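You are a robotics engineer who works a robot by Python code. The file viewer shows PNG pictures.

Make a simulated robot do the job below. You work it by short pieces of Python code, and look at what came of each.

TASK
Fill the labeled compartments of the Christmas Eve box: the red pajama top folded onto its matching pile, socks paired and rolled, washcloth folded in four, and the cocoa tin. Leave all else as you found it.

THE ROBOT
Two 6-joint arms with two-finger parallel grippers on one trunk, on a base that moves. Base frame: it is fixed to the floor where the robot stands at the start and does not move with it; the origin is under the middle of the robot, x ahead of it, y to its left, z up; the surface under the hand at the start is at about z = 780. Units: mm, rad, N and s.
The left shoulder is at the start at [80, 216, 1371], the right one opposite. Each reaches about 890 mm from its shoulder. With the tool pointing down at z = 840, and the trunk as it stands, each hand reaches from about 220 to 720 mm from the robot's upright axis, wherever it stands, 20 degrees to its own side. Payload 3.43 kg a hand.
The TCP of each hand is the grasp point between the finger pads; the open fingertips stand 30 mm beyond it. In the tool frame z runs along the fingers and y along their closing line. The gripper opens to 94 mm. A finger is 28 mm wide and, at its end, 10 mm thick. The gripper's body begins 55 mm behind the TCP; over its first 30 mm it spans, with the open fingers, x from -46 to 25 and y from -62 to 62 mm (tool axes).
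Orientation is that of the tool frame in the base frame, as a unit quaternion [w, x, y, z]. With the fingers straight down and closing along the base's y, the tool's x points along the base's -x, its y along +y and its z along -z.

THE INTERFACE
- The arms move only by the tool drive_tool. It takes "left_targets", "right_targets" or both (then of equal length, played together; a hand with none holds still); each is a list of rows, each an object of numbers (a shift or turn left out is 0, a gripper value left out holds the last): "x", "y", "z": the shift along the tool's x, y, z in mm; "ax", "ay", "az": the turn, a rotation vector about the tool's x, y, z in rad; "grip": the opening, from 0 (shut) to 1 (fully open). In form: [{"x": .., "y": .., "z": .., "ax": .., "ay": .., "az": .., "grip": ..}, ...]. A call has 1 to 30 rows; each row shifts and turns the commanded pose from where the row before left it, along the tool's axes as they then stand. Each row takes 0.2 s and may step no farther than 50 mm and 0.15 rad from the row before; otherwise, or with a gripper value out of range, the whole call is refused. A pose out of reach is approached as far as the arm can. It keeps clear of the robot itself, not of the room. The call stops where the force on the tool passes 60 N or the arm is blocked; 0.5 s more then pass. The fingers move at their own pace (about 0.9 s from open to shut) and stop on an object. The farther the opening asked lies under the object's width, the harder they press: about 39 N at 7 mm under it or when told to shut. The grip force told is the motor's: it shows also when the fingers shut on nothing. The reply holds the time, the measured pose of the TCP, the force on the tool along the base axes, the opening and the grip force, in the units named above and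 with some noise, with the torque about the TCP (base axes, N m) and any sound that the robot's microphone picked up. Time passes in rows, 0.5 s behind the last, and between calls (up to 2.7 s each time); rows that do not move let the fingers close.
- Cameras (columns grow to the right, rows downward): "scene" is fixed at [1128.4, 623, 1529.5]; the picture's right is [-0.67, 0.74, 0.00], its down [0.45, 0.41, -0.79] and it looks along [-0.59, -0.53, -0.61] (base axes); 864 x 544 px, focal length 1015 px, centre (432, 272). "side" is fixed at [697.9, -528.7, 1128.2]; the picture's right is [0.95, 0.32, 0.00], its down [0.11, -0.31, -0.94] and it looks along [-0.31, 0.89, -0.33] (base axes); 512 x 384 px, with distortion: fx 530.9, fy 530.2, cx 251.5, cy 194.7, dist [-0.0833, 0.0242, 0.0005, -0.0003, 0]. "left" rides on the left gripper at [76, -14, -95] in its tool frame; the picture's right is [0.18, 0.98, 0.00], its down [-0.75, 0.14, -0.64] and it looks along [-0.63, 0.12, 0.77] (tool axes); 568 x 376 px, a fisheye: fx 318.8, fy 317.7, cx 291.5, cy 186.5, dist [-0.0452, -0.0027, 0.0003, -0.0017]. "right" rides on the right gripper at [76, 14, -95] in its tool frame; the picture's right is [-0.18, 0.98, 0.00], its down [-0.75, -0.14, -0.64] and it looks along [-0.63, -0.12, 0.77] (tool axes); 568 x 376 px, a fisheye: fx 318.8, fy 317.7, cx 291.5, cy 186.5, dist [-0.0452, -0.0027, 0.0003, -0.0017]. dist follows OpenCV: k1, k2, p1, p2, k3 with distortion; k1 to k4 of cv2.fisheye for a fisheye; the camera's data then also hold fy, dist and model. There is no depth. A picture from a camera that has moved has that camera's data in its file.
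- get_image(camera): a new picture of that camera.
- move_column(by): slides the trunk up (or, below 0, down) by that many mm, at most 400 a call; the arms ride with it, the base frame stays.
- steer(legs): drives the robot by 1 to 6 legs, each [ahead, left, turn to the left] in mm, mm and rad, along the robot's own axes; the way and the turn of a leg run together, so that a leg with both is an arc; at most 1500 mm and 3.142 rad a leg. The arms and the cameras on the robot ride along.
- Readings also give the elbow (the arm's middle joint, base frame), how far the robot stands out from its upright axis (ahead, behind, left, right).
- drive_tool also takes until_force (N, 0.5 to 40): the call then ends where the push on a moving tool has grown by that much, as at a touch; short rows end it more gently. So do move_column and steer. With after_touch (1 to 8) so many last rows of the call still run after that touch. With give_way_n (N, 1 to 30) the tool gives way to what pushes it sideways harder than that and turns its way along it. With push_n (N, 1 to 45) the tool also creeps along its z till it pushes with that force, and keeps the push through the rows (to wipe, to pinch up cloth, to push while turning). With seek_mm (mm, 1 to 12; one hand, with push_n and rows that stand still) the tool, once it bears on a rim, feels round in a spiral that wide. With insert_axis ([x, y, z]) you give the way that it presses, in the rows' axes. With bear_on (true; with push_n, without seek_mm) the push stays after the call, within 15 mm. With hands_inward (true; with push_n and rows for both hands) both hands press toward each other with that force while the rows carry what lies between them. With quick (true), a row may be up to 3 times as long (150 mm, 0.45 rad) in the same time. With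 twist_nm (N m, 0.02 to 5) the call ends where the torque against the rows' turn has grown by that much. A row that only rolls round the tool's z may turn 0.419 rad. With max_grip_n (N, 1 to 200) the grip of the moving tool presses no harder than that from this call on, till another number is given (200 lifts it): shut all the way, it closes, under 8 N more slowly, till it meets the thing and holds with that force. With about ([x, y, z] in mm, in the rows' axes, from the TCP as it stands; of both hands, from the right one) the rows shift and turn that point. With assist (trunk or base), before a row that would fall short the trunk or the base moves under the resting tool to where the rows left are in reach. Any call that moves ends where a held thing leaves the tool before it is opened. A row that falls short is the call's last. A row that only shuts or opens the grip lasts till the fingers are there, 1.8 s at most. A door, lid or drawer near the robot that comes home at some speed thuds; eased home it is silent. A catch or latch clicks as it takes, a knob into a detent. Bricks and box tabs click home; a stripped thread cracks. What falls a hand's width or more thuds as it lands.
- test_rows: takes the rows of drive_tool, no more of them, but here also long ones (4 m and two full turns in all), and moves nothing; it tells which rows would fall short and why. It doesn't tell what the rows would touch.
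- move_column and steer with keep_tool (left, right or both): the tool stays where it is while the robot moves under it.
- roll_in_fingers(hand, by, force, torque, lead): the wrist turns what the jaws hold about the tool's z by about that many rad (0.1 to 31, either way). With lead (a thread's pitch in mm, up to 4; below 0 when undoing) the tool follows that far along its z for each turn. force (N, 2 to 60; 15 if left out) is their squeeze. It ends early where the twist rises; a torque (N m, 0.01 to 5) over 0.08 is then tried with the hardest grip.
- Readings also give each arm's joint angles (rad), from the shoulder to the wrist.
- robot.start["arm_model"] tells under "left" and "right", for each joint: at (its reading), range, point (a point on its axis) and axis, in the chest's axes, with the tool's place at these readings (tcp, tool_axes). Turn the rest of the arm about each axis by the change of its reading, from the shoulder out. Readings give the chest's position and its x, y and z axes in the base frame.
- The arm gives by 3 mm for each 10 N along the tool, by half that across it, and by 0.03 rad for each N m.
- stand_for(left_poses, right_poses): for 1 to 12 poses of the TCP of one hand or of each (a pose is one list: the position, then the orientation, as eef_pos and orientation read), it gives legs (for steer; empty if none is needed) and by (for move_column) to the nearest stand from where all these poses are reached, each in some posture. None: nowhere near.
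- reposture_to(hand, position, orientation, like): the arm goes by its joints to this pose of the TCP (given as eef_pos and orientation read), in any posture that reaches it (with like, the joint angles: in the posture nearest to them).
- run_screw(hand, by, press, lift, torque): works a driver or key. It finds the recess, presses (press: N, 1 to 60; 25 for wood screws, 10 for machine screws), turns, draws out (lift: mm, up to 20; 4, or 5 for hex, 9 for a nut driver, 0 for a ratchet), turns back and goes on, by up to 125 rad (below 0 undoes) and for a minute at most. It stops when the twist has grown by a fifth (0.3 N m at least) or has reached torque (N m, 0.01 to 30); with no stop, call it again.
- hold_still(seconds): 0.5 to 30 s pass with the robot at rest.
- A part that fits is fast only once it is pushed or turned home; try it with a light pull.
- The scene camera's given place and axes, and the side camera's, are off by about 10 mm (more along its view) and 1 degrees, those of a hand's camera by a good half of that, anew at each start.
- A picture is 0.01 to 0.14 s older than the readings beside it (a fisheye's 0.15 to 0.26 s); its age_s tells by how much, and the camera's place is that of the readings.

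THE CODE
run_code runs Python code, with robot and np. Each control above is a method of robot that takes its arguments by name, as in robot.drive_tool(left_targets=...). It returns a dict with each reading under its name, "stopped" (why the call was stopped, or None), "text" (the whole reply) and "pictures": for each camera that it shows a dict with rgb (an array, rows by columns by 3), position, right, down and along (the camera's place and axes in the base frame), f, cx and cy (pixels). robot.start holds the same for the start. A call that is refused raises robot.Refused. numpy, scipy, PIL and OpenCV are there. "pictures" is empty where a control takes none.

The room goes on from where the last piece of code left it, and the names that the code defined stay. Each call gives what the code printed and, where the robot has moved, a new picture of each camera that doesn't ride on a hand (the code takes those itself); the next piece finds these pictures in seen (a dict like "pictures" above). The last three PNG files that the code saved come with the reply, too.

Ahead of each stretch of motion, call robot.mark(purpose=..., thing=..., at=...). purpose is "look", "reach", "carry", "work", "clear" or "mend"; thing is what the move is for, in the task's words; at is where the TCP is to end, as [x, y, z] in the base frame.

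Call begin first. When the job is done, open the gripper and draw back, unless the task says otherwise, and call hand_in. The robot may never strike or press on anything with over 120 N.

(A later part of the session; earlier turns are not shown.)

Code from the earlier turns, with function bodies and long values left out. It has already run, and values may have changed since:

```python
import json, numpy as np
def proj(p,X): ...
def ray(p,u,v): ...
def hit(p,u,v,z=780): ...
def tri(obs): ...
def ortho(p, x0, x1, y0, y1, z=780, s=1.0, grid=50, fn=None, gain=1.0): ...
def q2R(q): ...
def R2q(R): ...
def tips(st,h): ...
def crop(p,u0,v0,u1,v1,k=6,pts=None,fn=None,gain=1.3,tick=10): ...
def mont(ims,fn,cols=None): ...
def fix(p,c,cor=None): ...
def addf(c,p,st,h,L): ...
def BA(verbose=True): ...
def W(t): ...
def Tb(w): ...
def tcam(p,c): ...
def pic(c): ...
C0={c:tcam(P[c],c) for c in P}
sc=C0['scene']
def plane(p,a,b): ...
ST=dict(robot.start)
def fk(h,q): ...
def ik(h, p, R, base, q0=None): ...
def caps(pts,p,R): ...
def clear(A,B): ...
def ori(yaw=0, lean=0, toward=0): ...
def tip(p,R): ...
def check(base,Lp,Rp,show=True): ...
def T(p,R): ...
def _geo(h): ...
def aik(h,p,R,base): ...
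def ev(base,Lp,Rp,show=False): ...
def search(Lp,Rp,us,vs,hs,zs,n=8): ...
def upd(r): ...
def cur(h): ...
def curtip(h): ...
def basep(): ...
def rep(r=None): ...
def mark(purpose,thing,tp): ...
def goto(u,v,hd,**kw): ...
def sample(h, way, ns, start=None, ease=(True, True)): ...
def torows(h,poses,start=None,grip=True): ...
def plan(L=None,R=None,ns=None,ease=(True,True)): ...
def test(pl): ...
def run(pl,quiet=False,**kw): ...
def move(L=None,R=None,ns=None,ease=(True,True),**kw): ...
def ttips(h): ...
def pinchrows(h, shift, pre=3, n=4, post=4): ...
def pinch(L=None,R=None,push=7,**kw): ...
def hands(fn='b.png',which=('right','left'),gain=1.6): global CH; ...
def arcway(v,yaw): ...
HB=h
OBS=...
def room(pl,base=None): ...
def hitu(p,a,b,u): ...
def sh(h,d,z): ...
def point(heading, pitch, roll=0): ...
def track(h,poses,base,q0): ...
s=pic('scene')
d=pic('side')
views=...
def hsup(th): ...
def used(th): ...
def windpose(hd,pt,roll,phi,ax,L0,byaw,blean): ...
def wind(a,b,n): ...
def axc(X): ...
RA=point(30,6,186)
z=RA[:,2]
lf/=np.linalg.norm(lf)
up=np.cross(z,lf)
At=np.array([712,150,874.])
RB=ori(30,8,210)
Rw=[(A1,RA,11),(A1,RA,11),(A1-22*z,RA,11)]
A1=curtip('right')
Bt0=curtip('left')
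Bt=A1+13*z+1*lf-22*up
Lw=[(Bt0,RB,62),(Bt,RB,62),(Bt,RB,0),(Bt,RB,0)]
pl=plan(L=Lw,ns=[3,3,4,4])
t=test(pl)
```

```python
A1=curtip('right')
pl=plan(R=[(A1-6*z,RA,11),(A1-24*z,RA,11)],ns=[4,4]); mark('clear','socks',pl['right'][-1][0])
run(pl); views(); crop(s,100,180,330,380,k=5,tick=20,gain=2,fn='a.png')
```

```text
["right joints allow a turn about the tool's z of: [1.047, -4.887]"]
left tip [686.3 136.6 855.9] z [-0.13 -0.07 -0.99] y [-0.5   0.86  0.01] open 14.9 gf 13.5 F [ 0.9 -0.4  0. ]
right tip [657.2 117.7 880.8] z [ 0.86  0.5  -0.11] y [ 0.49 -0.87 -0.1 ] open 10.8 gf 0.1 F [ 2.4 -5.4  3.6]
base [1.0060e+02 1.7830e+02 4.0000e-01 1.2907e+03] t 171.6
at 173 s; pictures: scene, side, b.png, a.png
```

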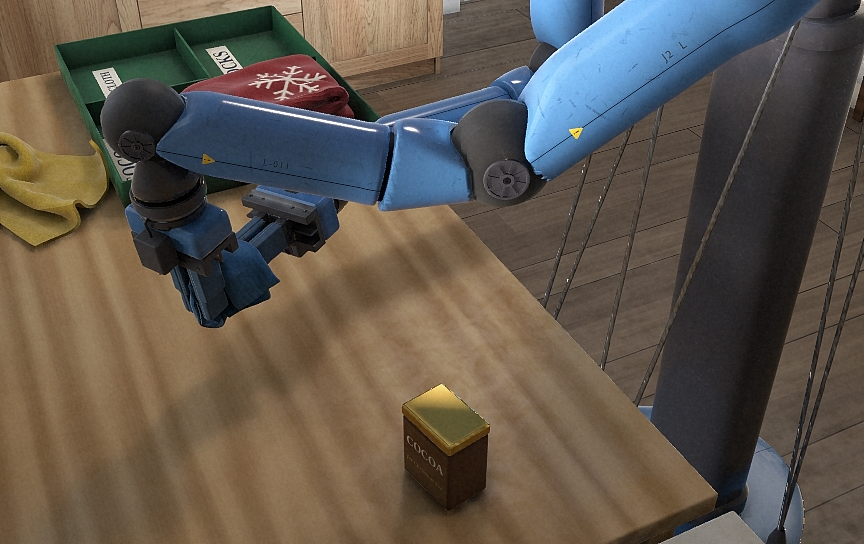

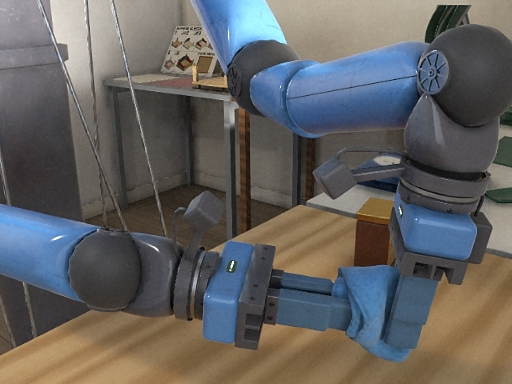

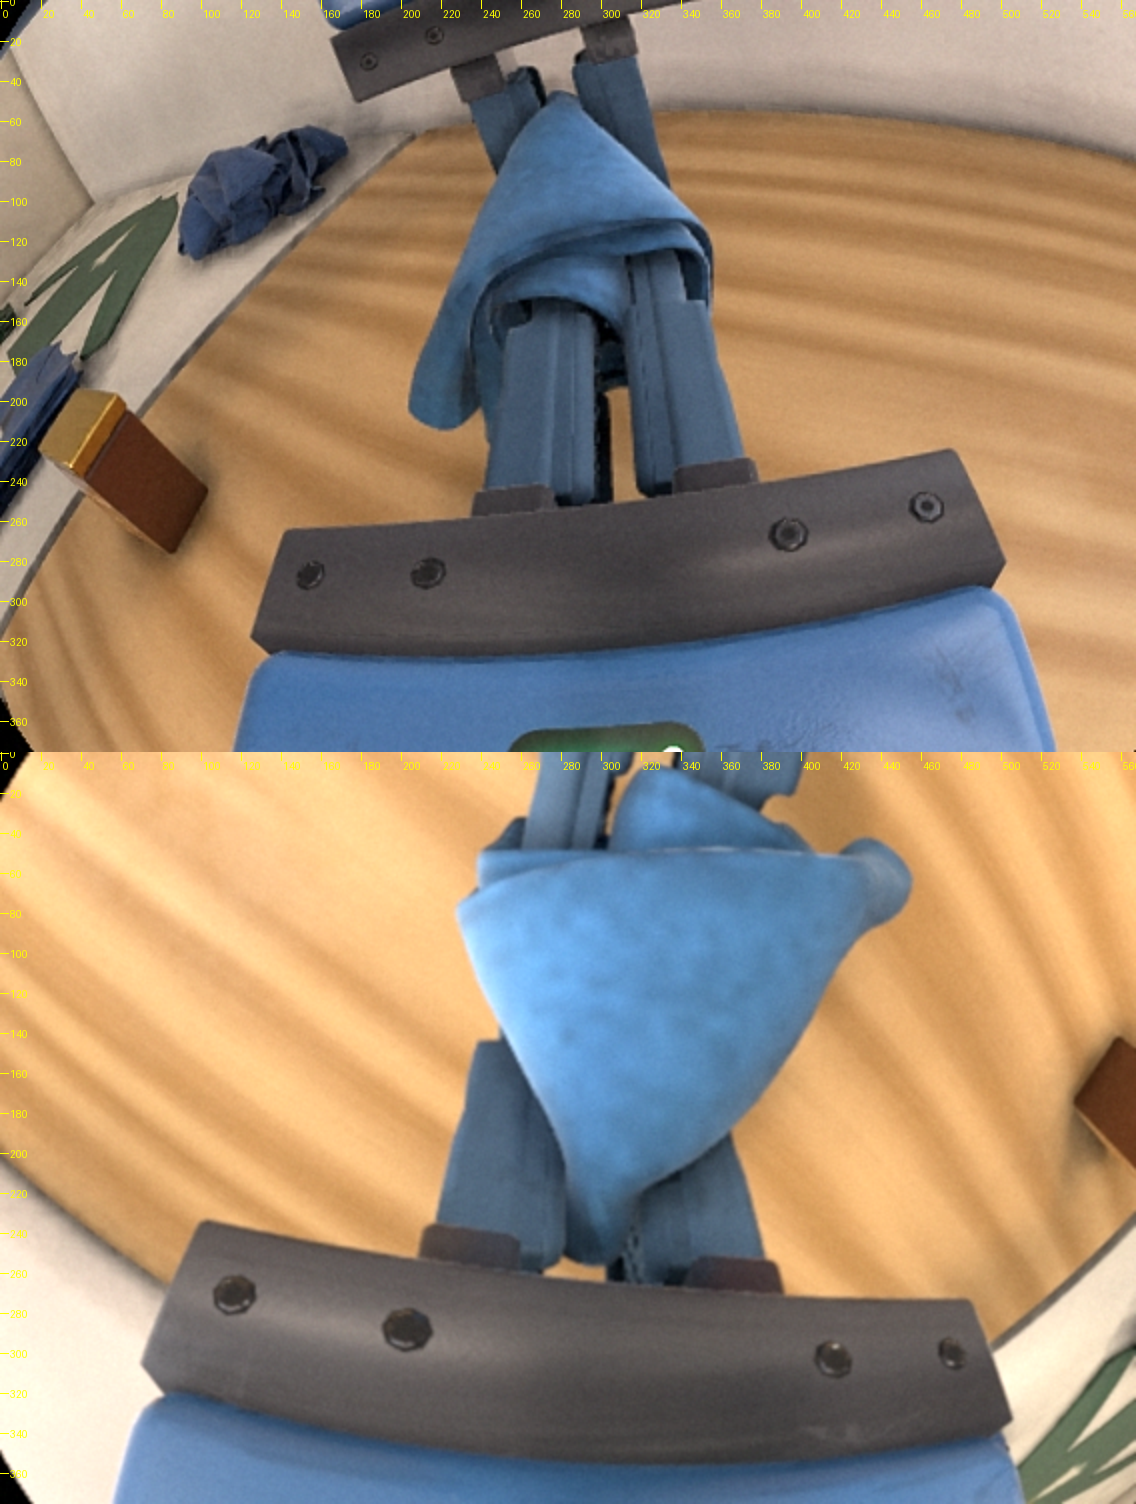

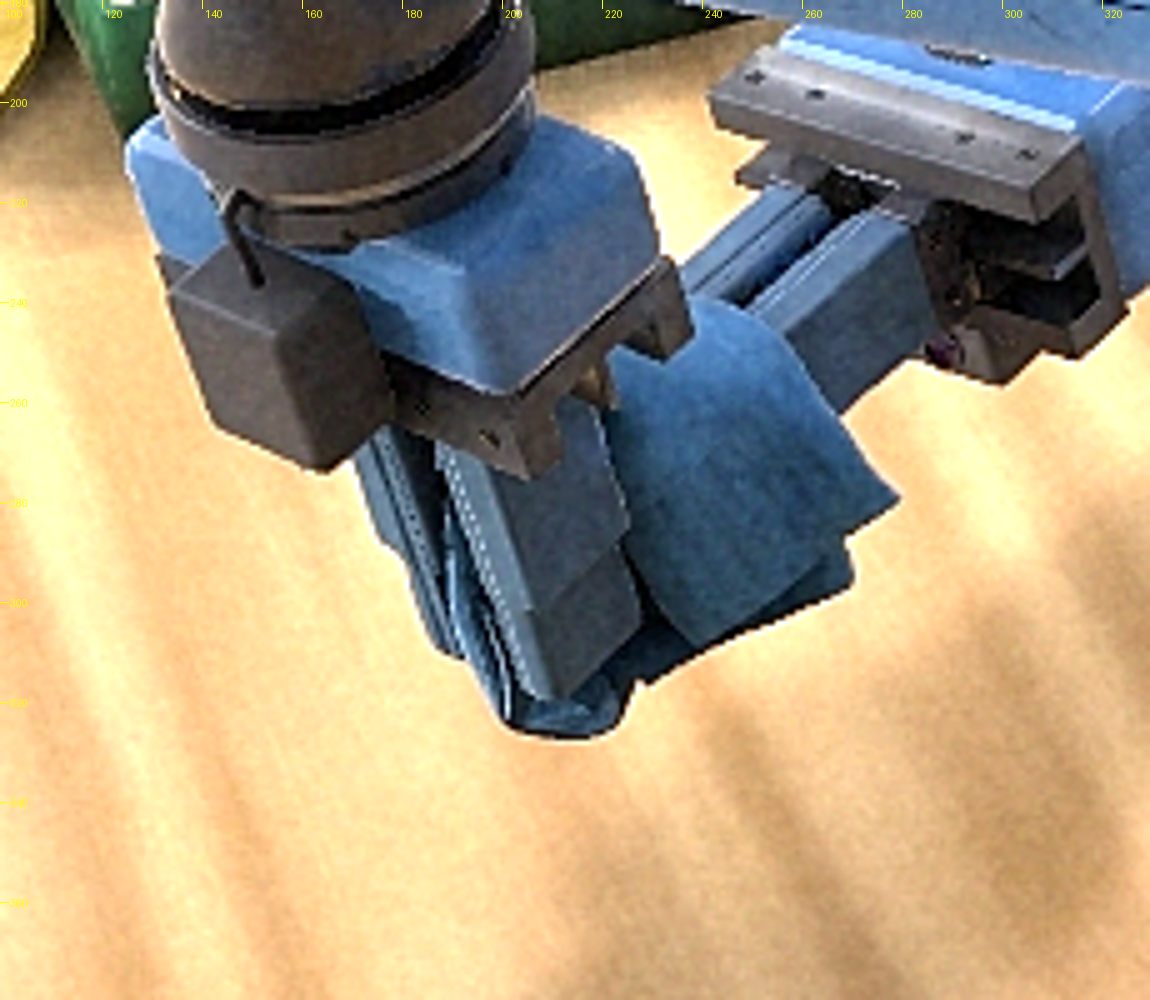

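```python
for a in [(440,72),(350,88)]: print(hit(sc,*a,0).round(0))
for a in [(0,82),(54,73)]: print(hit(sc,*a,780).round(0))
mont([crop(HB,0,150,568,376,k=2,tick=20,gain=1.5),ortho(HB,650,1000,-700,-100,z=790,s=1.8,gain=1.4)],'a.png',1)
print(hit(HB,77,331,0).round(0),hit(HB,0,275,0).round(0))
ortho(C0['right'],650,1000,-700,-100,z=790,s=2,gain=1.4,fn='b.png')
```

```text
[ -569. -1791.     0.]
[ -256. -1821.     0.]
[ 800. -667.  780.]
[ 716. -660.  780.]
[-1617. -2307.     0.] [-1772. -1348.     0.]
at 173 s; pictures: a.png, b.png
```

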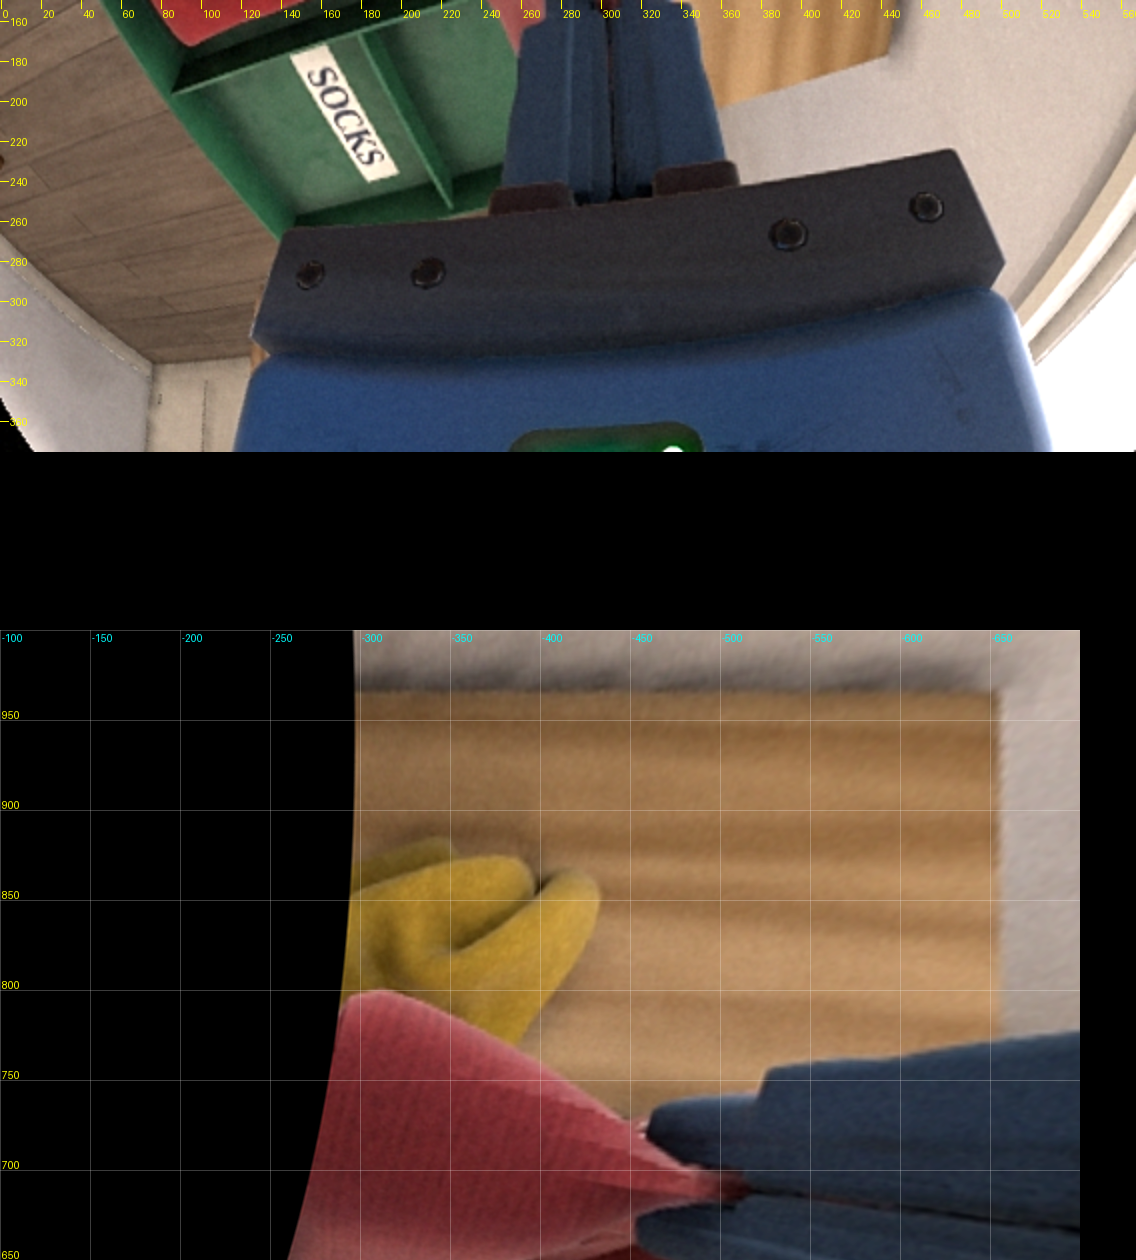

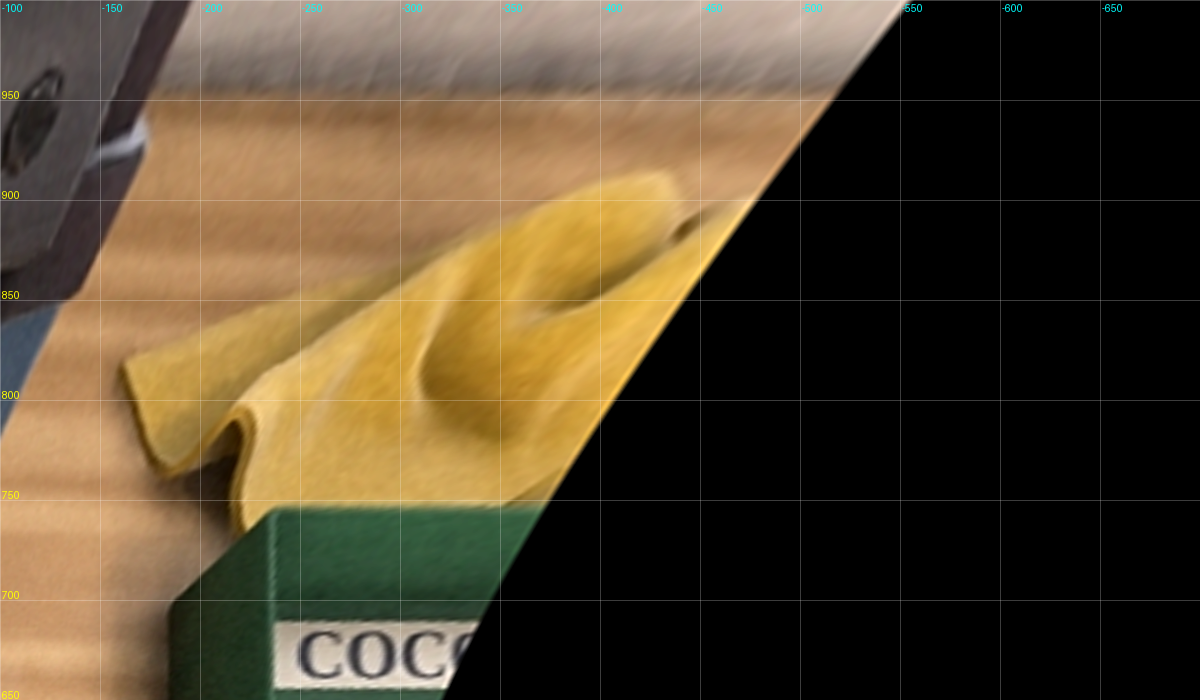

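```python
print(OBS)
views()
```

```text
{'table': ((325, -660, 740), (975, 530, 780)), 'tin': ((509, 356, 780), (572, 432, 863)), 'box': ((338, -665, 780), (708, -188, 828)), 'pile': ((355, -415, 780), (595, -235, 862)), 'wall': ((972, -2000, 0), (1100, 2000, 3000)), 'sidecam': ((793, -297, 1093), (873, -217, 1173)), 'sill': ((935, -1200, 890), (990, 10, 980))}
at 177 s; pictures: b.png
```

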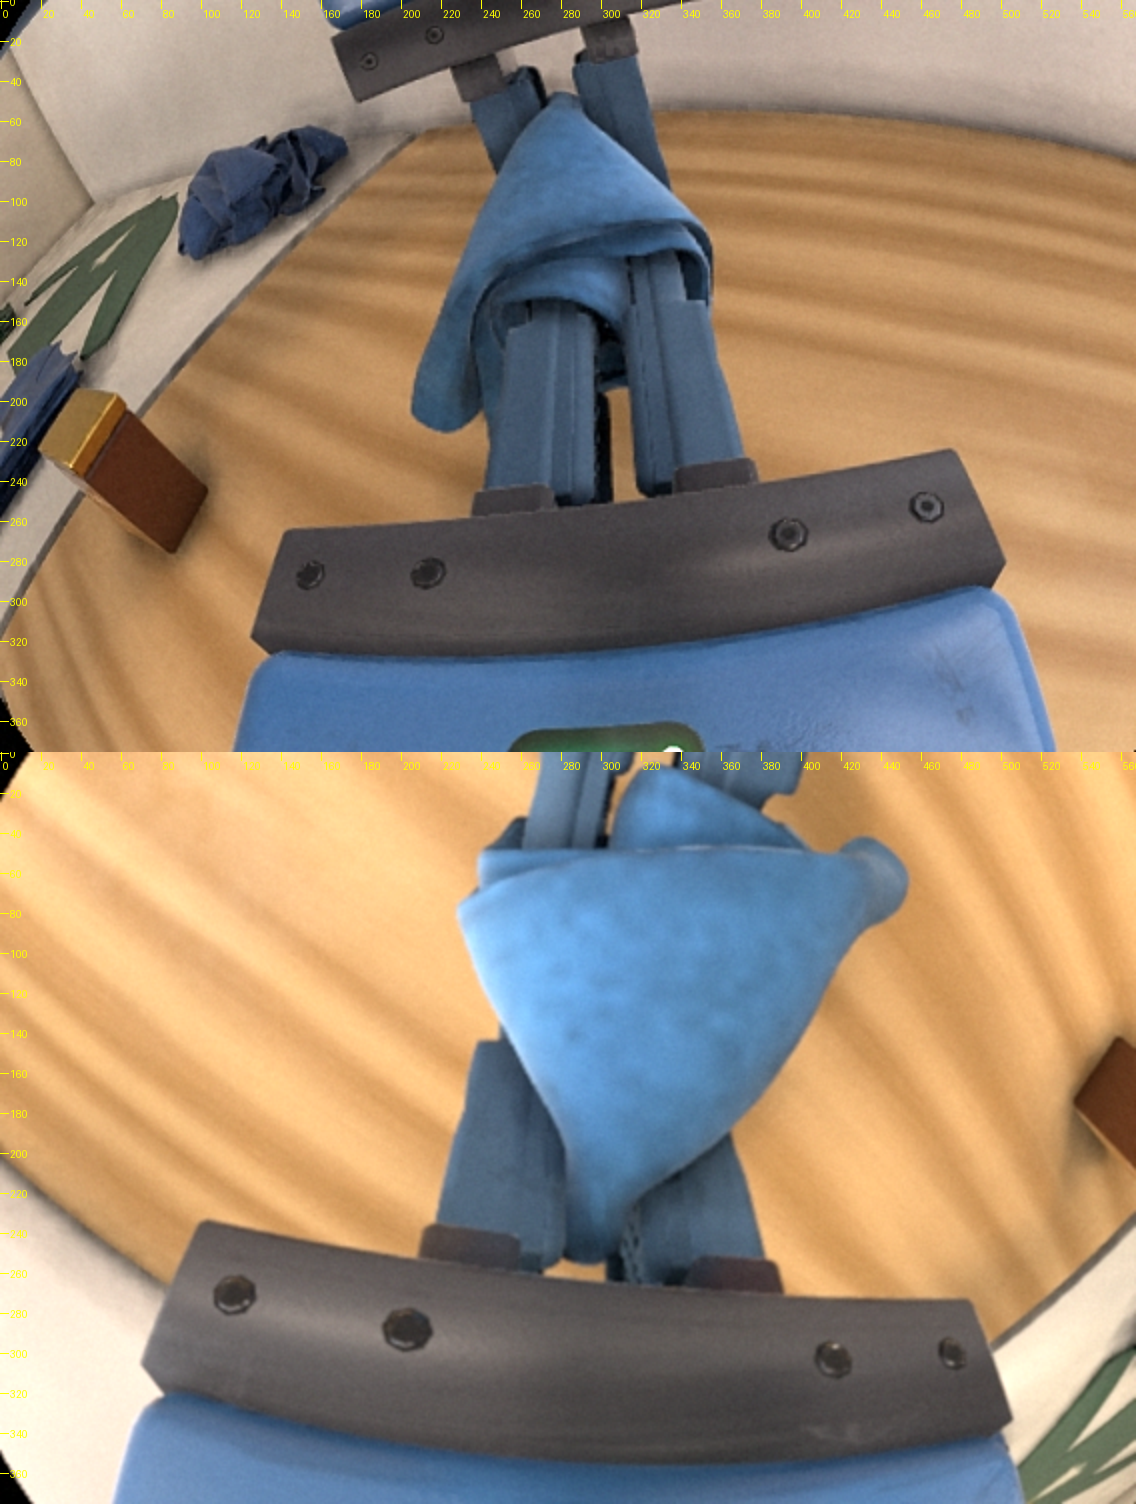

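```python
rep()
print(ST['left_joints'] if 'left_joints' in ST else [k for k in ST])
crop(s,0,0,864,544,k=2,tick=50,gain=1.1,fn='a.png')
crop(d,0,0,512,384,k=2,tick=50,gain=1.1,fn='c.png')
```

```text
left tip [686.3 136.6 855.9] z [-0.13 -0.07 -0.99] y [-0.5   0.86  0.01] open 14.9 gf 13.5 F [ 0.9 -0.4  0. ]
right tip [657.2 117.7 880.8] z [ 0.86  0.5  -0.11] y [ 0.49 -0.87 -0.1 ] open 10.8 gf 0.1 F [ 2.4 -5.4  3.6]
base [1.0060e+02 1.7830e+02 4.0000e-01 1.2907e+03] t 171.6
['stopped', 'text', 'clock', 'left_eef_pos', 'left_orientation', 'left_wrist_force', 'left_torque', 'left_opening', 'left_finger_force', 'left_joint angles', 'left_elbow', 'right_eef_pos', 'right_orientation', 'right_wrist_force', 'right_torque', 'right_opening', 'right_finger_force', 'right_joint angles', 'right_elbow', 'trunk travel left (down, up)', 'robot x, y, heading', 'stands out', 'chest position', 'chest axes', 'pictures', 'arm_model', "left joints allow a turn about the tool's z of", "right joints allow a turn about the tool's z of", 'stopped in row 4 (left hand)', 'left_mean force', 'right_mean force', 'left hand out of reach, approached as far as the arm can']
at 177 s; pictures: a.png, c.png
```

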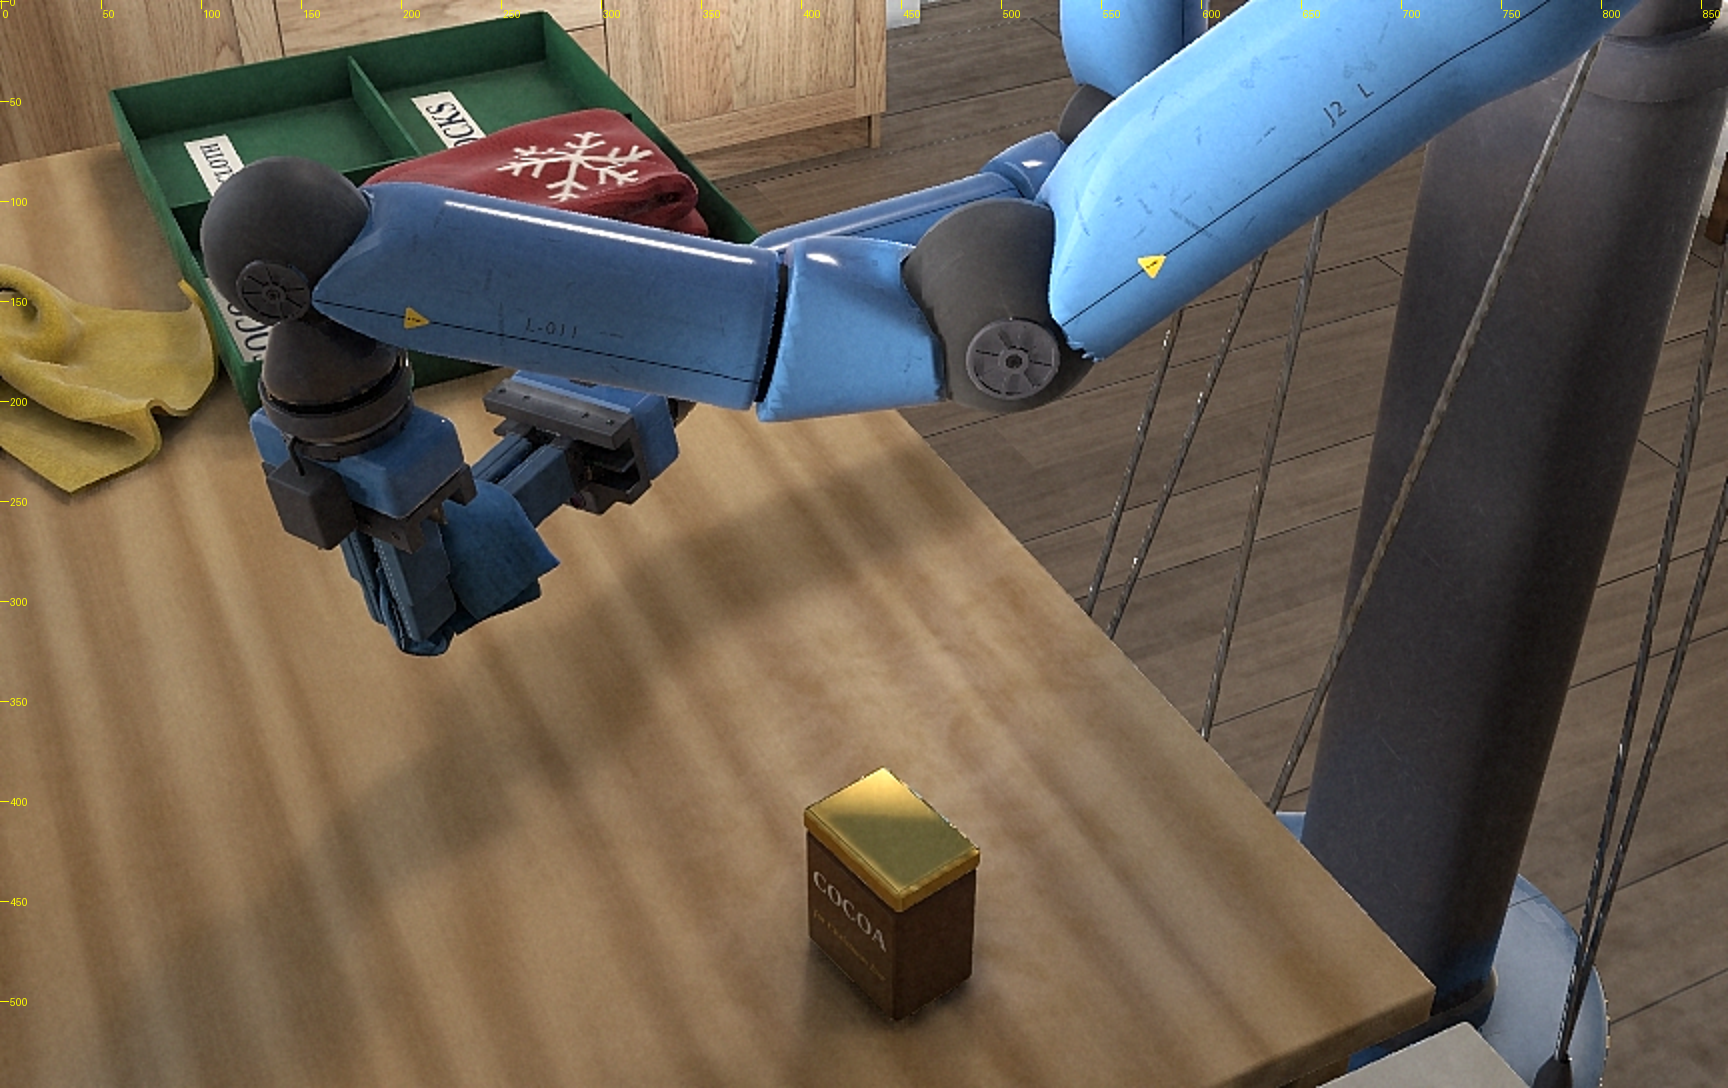

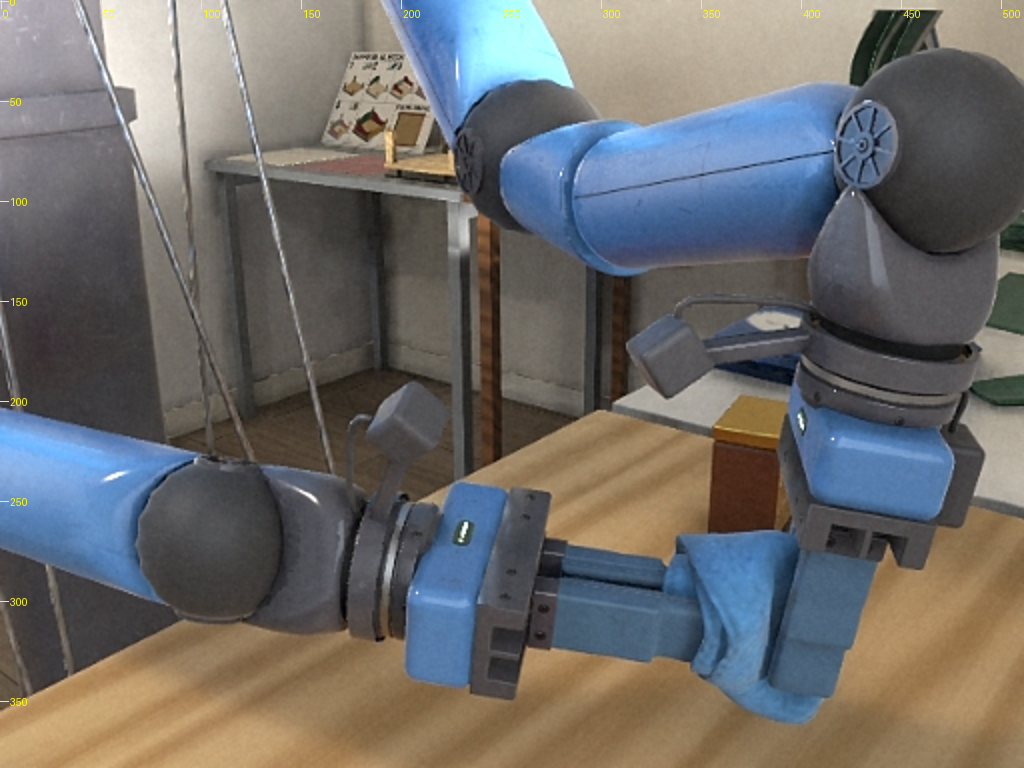

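```python
b=basep(); print(b)
print(ST['left_joint angles'],ST['right_joint angles'])
tR=curtip('right'); tL=curtip('left'); print(tR,tL,z)
# candidates for the placing
for yaw,lean,tw in [(0,45,-90),(0,30,-90),(0,0,0),(-10,40,-100)]:
    R_=ori(yaw,lean,tw)
    print(yaw,lean,tw)
    search([T((445,-600,805),R_),T((445,-580,900),R_),T((470,-590,900),R_)],[None]*3,[60,95],[-340,-300,-260],[-30,-20,-10,0],[1290,1350,1400,1450],n=4)
```

```text
(np.float64(100.59866488323667), np.float64(178.27405482489664), np.float64(0.41836450896043537), 1290.7)
[-0.438, 0.744, 0.0, 1.066, 0.117, -1.895, 0.988] [-0.119, -0.225, 0.0, 1.838, 1.21, -0.424, 2.023]
[657.1534331  117.73989765 880.81768563] [686.33770643 136.55135203 855.90285402] [ 0.86128123  0.49726095 -0.10452846]
0 45 -90
(np.float64(8.88), np.float64(0.89), 999, 95, -260, -20, 1400)
(np.float64(8.8), np.float64(0.88), 999, 60, -300, -30, 1450)
(np.float64(8.72), np.float64(0.87), 999, 95, -300, -10, 1400)
(np.float64(8.58), np.float64(0.86), 999, 60, -340, -20, 1450)
0 30 -90
(np.float64(7.56), np.float64(0.76), 999, 95, -260, -30, 1450)
(np.float64(7.38), np.float64(0.74), 999, 95, -300, -20, 1450)
(np.float64(7.24), np.float64(0.72), 999, 95, -300, -30, 1450)
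(np.float64(7.17), np.float64(0.72), 999, 60, -260, -30, 1450)
0 0 0
(np.float64(2.8), np.float64(0.28), 999, 60, -340, -20, 1450)
(np.float64(2.76), np.float64(0.28), 999, 60, -300, -30, 1450)
(np.float64(2.58), np.float64(0.26), 999, 95, -340, -20, 1450)
(np.float64(2.57), np.float64(0.26), 999, 95, -340, -10, 1450)
-10 40 -100
(np.float64(8.06), np.float64(0.81), 999, 95, -300, -30, 1450)
(np.float64(7.78), np.float64(0.78), 999, 60, -300, -30, 1450)
(np.float64(7.68), np.float64(0.77), 999, 95, -340, -20, 1450)
(np.float64(7.61), np.float64(0.76), 999, 95, -340, -30, 1450)
at 177 s; pictures: none, as the robot has not moved
```

```python
b=basep()
def rf(a,l,zz,b=None):
    b=basep() if b is None else b; t=np.radians(b[2]); return np.array([b[0]+a*np.cos(t)-l*np.sin(t), b[1]+a*np.sin(t)+l*np.cos(t), zz])
dz=np.array([0,0,110.])
RL=cur('left')[1]
Rw=[(tR+dz-55*z,point(30,7,186)),(tR+dz-95*z+np.array([5,-35,0]),point(28,16,160)),(rf(470,-230,985),point(20,35,105)),(rf(440,-320,980),point(10,52,50)),(rf(410,-380,975),point(0,65,0))]
Lw=[(tL+dz,RL),(tL+dz,RL),(rf(540,-45,960),ori(20,15,-60)),(rf(450,-100,950),ori(10,25,-70)),(rf(370,-160,940),ori(5,35,-80))]
bb=(b[0],b[1],b[2],b[3]+110)
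print(ev(bb,[T(*x) for x in Lw],[T(*x) for x in Rw],True))
for bb in [(100,-320,-5,1400),(100,-320,-10,1400),(100,-300,-10,1400)]:
    print(bb); ev(bb,[T((430,-600,805),ori(0,45,-90)),T((460,-600,810),ori(0,45,-90)),T((470,-560,930),ori(0,35,-90))],[T(rf(410,-380,975,bb),point(bb[2],65,0))]*3,True)
```

```text
L m 0.11 D 623.07 yaw -0.43 q2 0.74 q4 1.07 q6 1.90 q7 -0.98 e[ 427.  283. 1159.] | R m 0.59 D 438.51 yaw 0.04 q2 -0.36 q4 1.97 q6 0.50 q7 1.99 e[  89.  -41. 1049.] | clear 74
L m 0.11 D 623.07 yaw -0.43 q2 0.74 q4 1.07 q6 1.90 q7 -0.98 e[ 427.  283. 1159.] | R m 0.42 D 391.43 yaw -0.18 q2 -0.43 q4 2.15 q6 0.78 q7 1.75 e[  66.  -17. 1056.] | clear 103
L m 0.20 D 523.48 yaw -0.45 q2 0.40 q4 1.62 q6 1.80 q7 -0.84 e[ 338.  319. 1082.] | R m 0.30 D 359.01 yaw -0.36 q2 -0.35 q4 2.26 q6 1.16 q7 1.11 e[  99.   -6. 1047.] | clear 123
L m 0.33 D 468.49 yaw -0.58 q2 0.19 q4 1.85 q6 1.68 q7 -0.83 e[ 266.  338. 1052.] | R m 0.26 D 345.56 yaw -0.53 q2 -0.22 q4 2.31 q6 1.56 q7 0.28 e[ 146.  -16. 1039.] | clear 170
L m 0.53 D 450.21 yaw -0.74 q2 0.05 q4 1.93 q6 1.48 q7 -0.88 e[ 220.  358. 1041.] | R m 0.20 D 354.18 yaw -0.62 q2 -0.10 q4 2.28 q6 1.81 q7 -0.50 e[ 183.  -38. 1037.] | clear 142
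(np.float64(0.10951937985147953), np.float64(73.74429983308245))
(100, -320, -5, 1400)
L m 1.00 D 584.18 yaw -0.86 q2 0.14 q4 1.31 q6 0.86 q7 -0.70 e[ 248. -182. 1046.] | R m 0.20 D 354.10 yaw -0.62 q2 -0.10 q4 2.28 q6 1.81 q7 -0.51 e[ 162. -543. 1036.] | clear 153
L m 0.91 D 593.14 yaw -0.80 q2 0.19 q4 1.26 q6 0.89 q7 -0.63 e[ 264. -193. 1051.] | R m 0.20 D 354.10 yaw -0.62 q2 -0.10 q4 2.28 q6 1.81 q7 -0.51 e[ 162. -543. 1036.] | clear 154
L m 0.57 D 498.99 yaw -0.77 q2 0.18 q4 1.73 q6 1.44 q7 -0.90 e[ 266. -190. 1051.] | R m 0.20 D 354.10 yaw -0.62 q2 -0.10 q4 2.28 q6 1.81 q7 -0.51 e[ 162. -543. 1036.] | clear 117
(100, -320, -10, 1400)
L m 1.07 D 572.22 yaw -0.80 q2 0.08 q4 1.38 q6 0.86 q7 -0.73 e[ 254. -177. 1042.] | R m 0.20 D 354.10 yaw -0.62 q2 -0.10 q4 2.28 q6 1.81 q7 -0.51 e[ 143. -548. 1036.] | clear 170
L m 1.03 D 580.44 yaw -0.73 q2 0.13 q4 1.34 q6 0.89 q7 -0.67 e[ 268. -188. 1046.] | R m 0.20 D 354.10 yaw -0.62 q2 -0.10 q4 2.28 q6 1.81 q7 -0.51 e[ 143. -548. 1036.] | clear 185
L m 0.56 D 483.63 yaw -0.70 q2 0.14 q4 1.79 q6 1.44 q7 -0.92 e[ 271. -187. 1046.] | R m 0.20 D 354.10 yaw -0.62 q2 -0.10 q4 2.28 q6 1.81 q7 -0.51 e[ 143. -548. 1036.] | clear 153
(100, -300, -10, 1400)
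L m 1.01 D 583.38 yaw -0.82 q2 0.13 q4 1.32 q6 0.83 q7 -0.75 e[ 262. -173. 1046.] | R m 0.20 D 354.10 yaw -0.62 q2 -0.10 q4 2.28 q6 1.81 q7 -0.51 e[ 143. -528. 1036.] | clear 166
L m 0.92 D 591.44 yaw -0.76 q2 0.18 q4 1.27 q6 0.86 q7 -0.69 e[ 276. -183. 1050.] | R m 0.20 D 354.10 yaw -0.62 q2 -0.10 q4 2.28 q6 1.81 q7 -0.51 e[ 143. -528. 1036.] | clear 167
L m 0.58 D 496.43 yaw -0.73 q2 0.18 q4 1.74 q6 1.42 q7 -0.94 e[ 278. -180. 1050.] | R m 0.20 D 354.10 yaw -0.62 q2 -0.10 q4 2.28 q6 1.81 q7 -0.51 e[ 143. -528. 1036.] | clear 135
at 177 s; pictures: none, as the robot has not moved
```

```python
mark('carry','socks',rf(370,-160,970))
r=upd(robot.move_column(by=110)); rep(r)
tR=curtip('right'); tL=curtip('left'); RL=cur('left')[1]
Rw=[(tR-55*z,point(30,7,186)),(tR-95*z+np.array([5,-35,0]),point(28,16,160)),(rf(470,-230,985),point(20,35,105)),(rf(440,-320,980),point(10,52,50)),(rf(410,-380,975),point(0,65,0),44)]
Lw=[(tL,RL),(tL,RL),(rf(540,-45,960),ori(20,15,-60)),(rf(460,-95,955),ori(12,25,-70)),(rf(390,-150,945),ori(6,35,-80))]
pl=plan(L=Lw,R=Rw,ns=[5,4,7,7,7])
t=test(pl); room(pl)
```

```text
left tip [687.3 136.6 965.2] z [-0.13 -0.07 -0.99] y [-0.5   0.86  0.01] open 15.0 gf 13.9 F [-0.2  0.2  1.1]
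right tip [657.8 117.8 990.1] z [ 0.86  0.5  -0.11] y [ 0.49 -0.87 -0.1 ] open 10.8 gf 0.1 F [ 2.8 -6.5  2.8]
base [1.0060e+02 1.7840e+02 4.0000e-01 1.4008e+03] t 178.9
rows 30 model [ 0.11 30.49]
every row is in reach
room {}
at 179 s; pictures: scene, side
```

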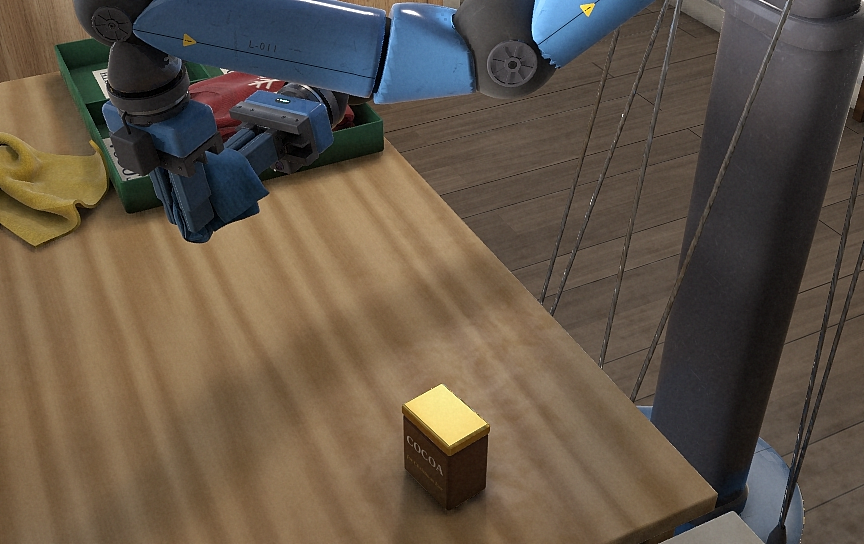

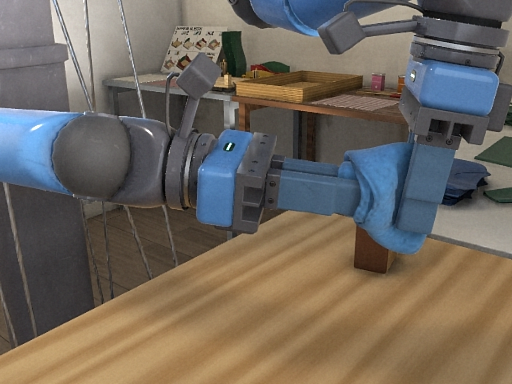

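```python
r=run(pl)
hands()
```

```text
["left joints allow a turn about the tool's z of: [3.84, -2.094]", "right joints allow a turn about the tool's z of: [3.491, -2.443]"]
left tip [491.7  31.8 945.1] z [ 0.1  -0.56 -0.82] y [-0.07  0.82 -0.57] open 14.8 gf 13.3 F [0.  0.  0.4]
right tip [ 513.6 -199.1  974.7] z [ 0.42  0.   -0.91] y [-0.01  1.   -0.  ] open 43.8 gf 0.0 F [-0.2  0.6  2.5]
base [1.0070e+02 1.7830e+02 4.0000e-01 1.4008e+03] t 186.1
at 187 s; pictures: scene, side, b.png
```

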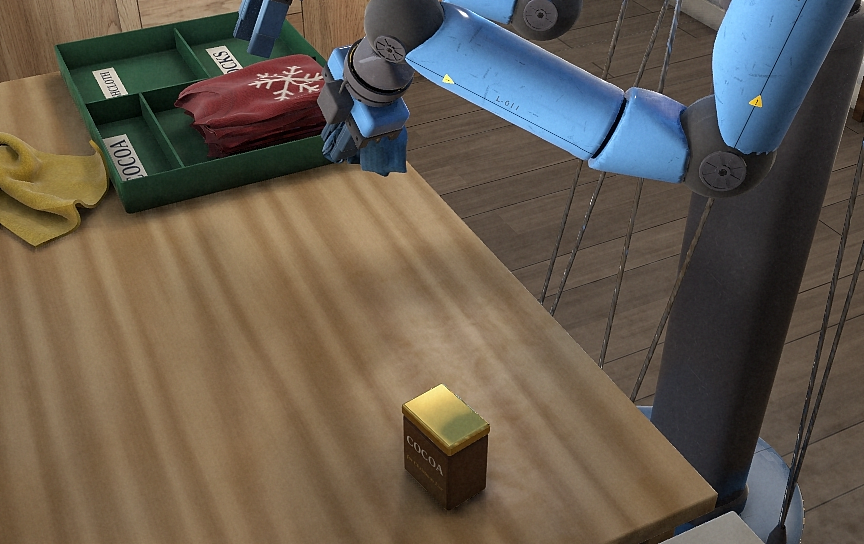

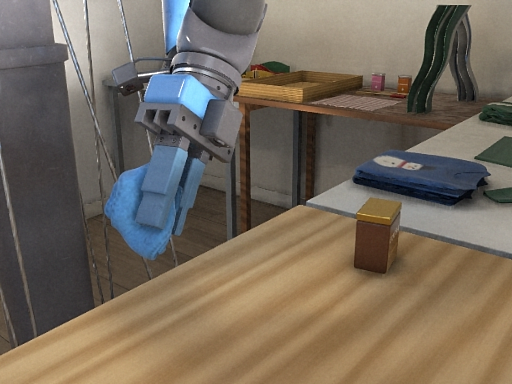

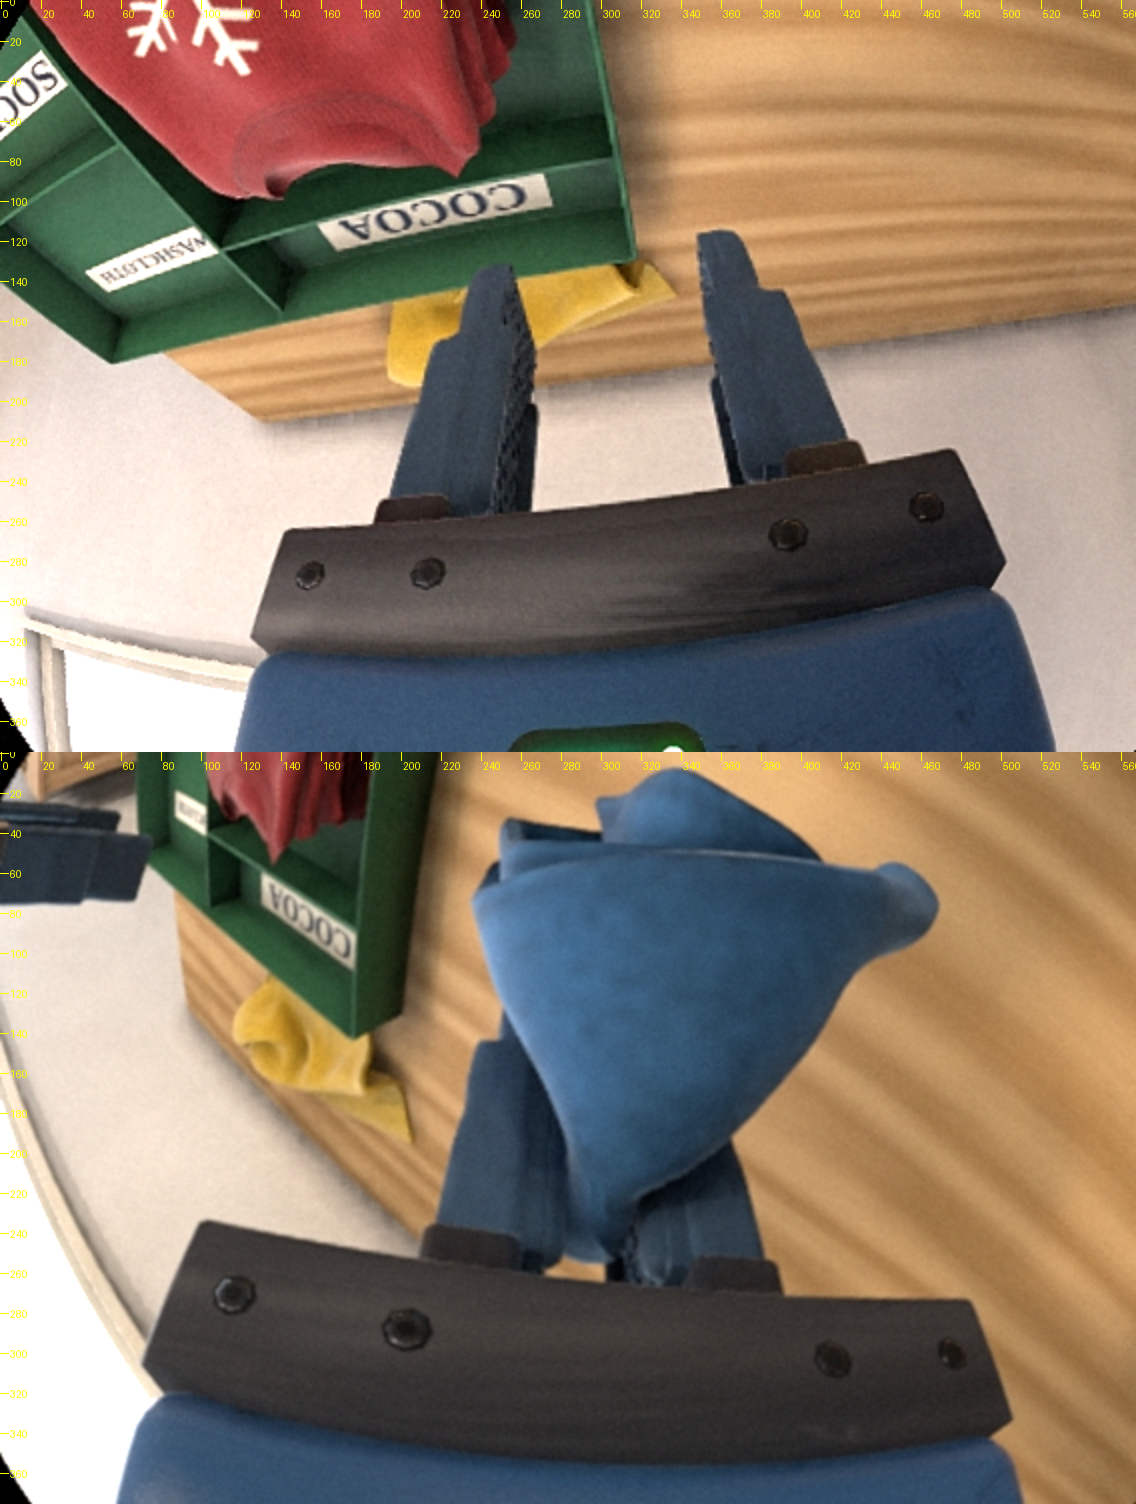

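```python
s=pic('scene'); d=pic('side')
tL=curtip('left'); print(proj(s,tL),proj(d,tL))
mont([crop(s,300,90,430,200,k=7,tick=10,gain=1.8,pts=[proj(s,tL)]),crop(d,90,140,220,270,k=7,tick=10,gain=1.3,pts=[proj(d,tL)])],'a.png')
```

```text
[336.76915722 143.6839516 ] [156.34031804 227.50293823]
at 187 s; pictures: a.png
```

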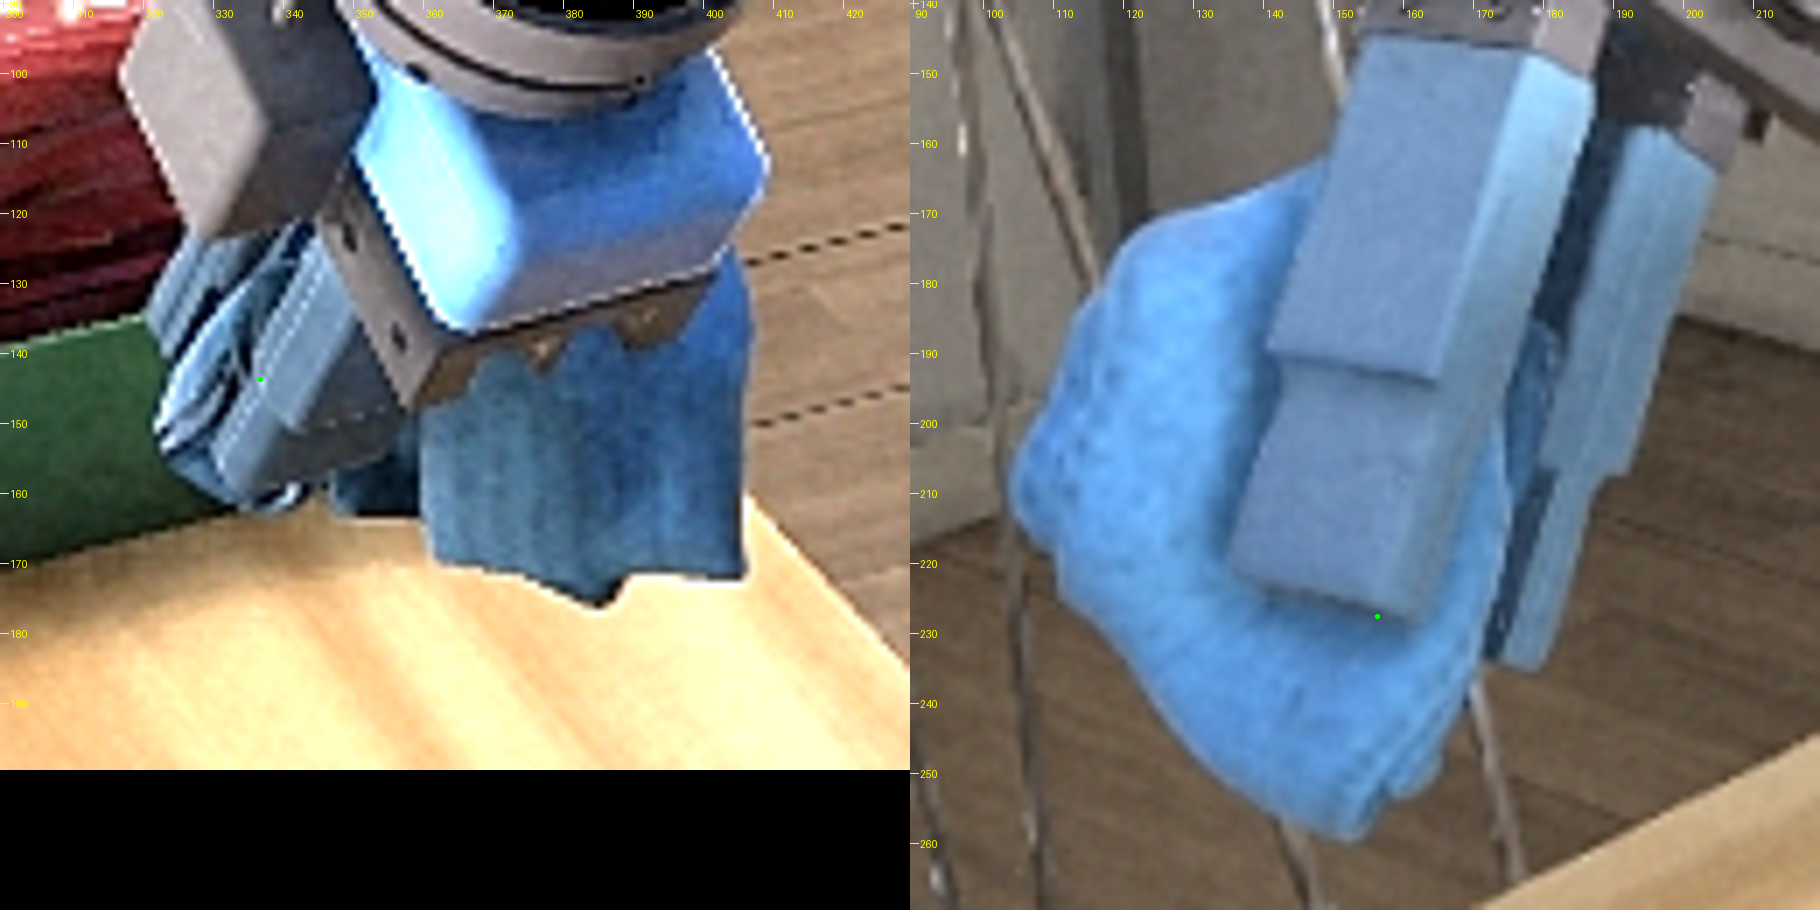

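```python
mark('carry','socks',(440,-600,810))
r=goto(100,-320,-8)
hands()
```

```text
left tip [ 468.9 -524.1  944.4] z [ 0.02 -0.57 -0.82] y [ 0.04  0.82 -0.57] open 14.6 gf 14.9 F [ 2.7 -2.5  0.7]
right tip [ 457.7 -755.1  974.1] z [ 0.42 -0.06 -0.91] y [0.14 0.99 0.  ] open 43.8 gf 0.0 F [-1.5 -0.1  3.1]
base [ 103.2 -320.1   -7.5 1400.8] t 190.2
at 191 s; pictures: scene, side, b.png
```

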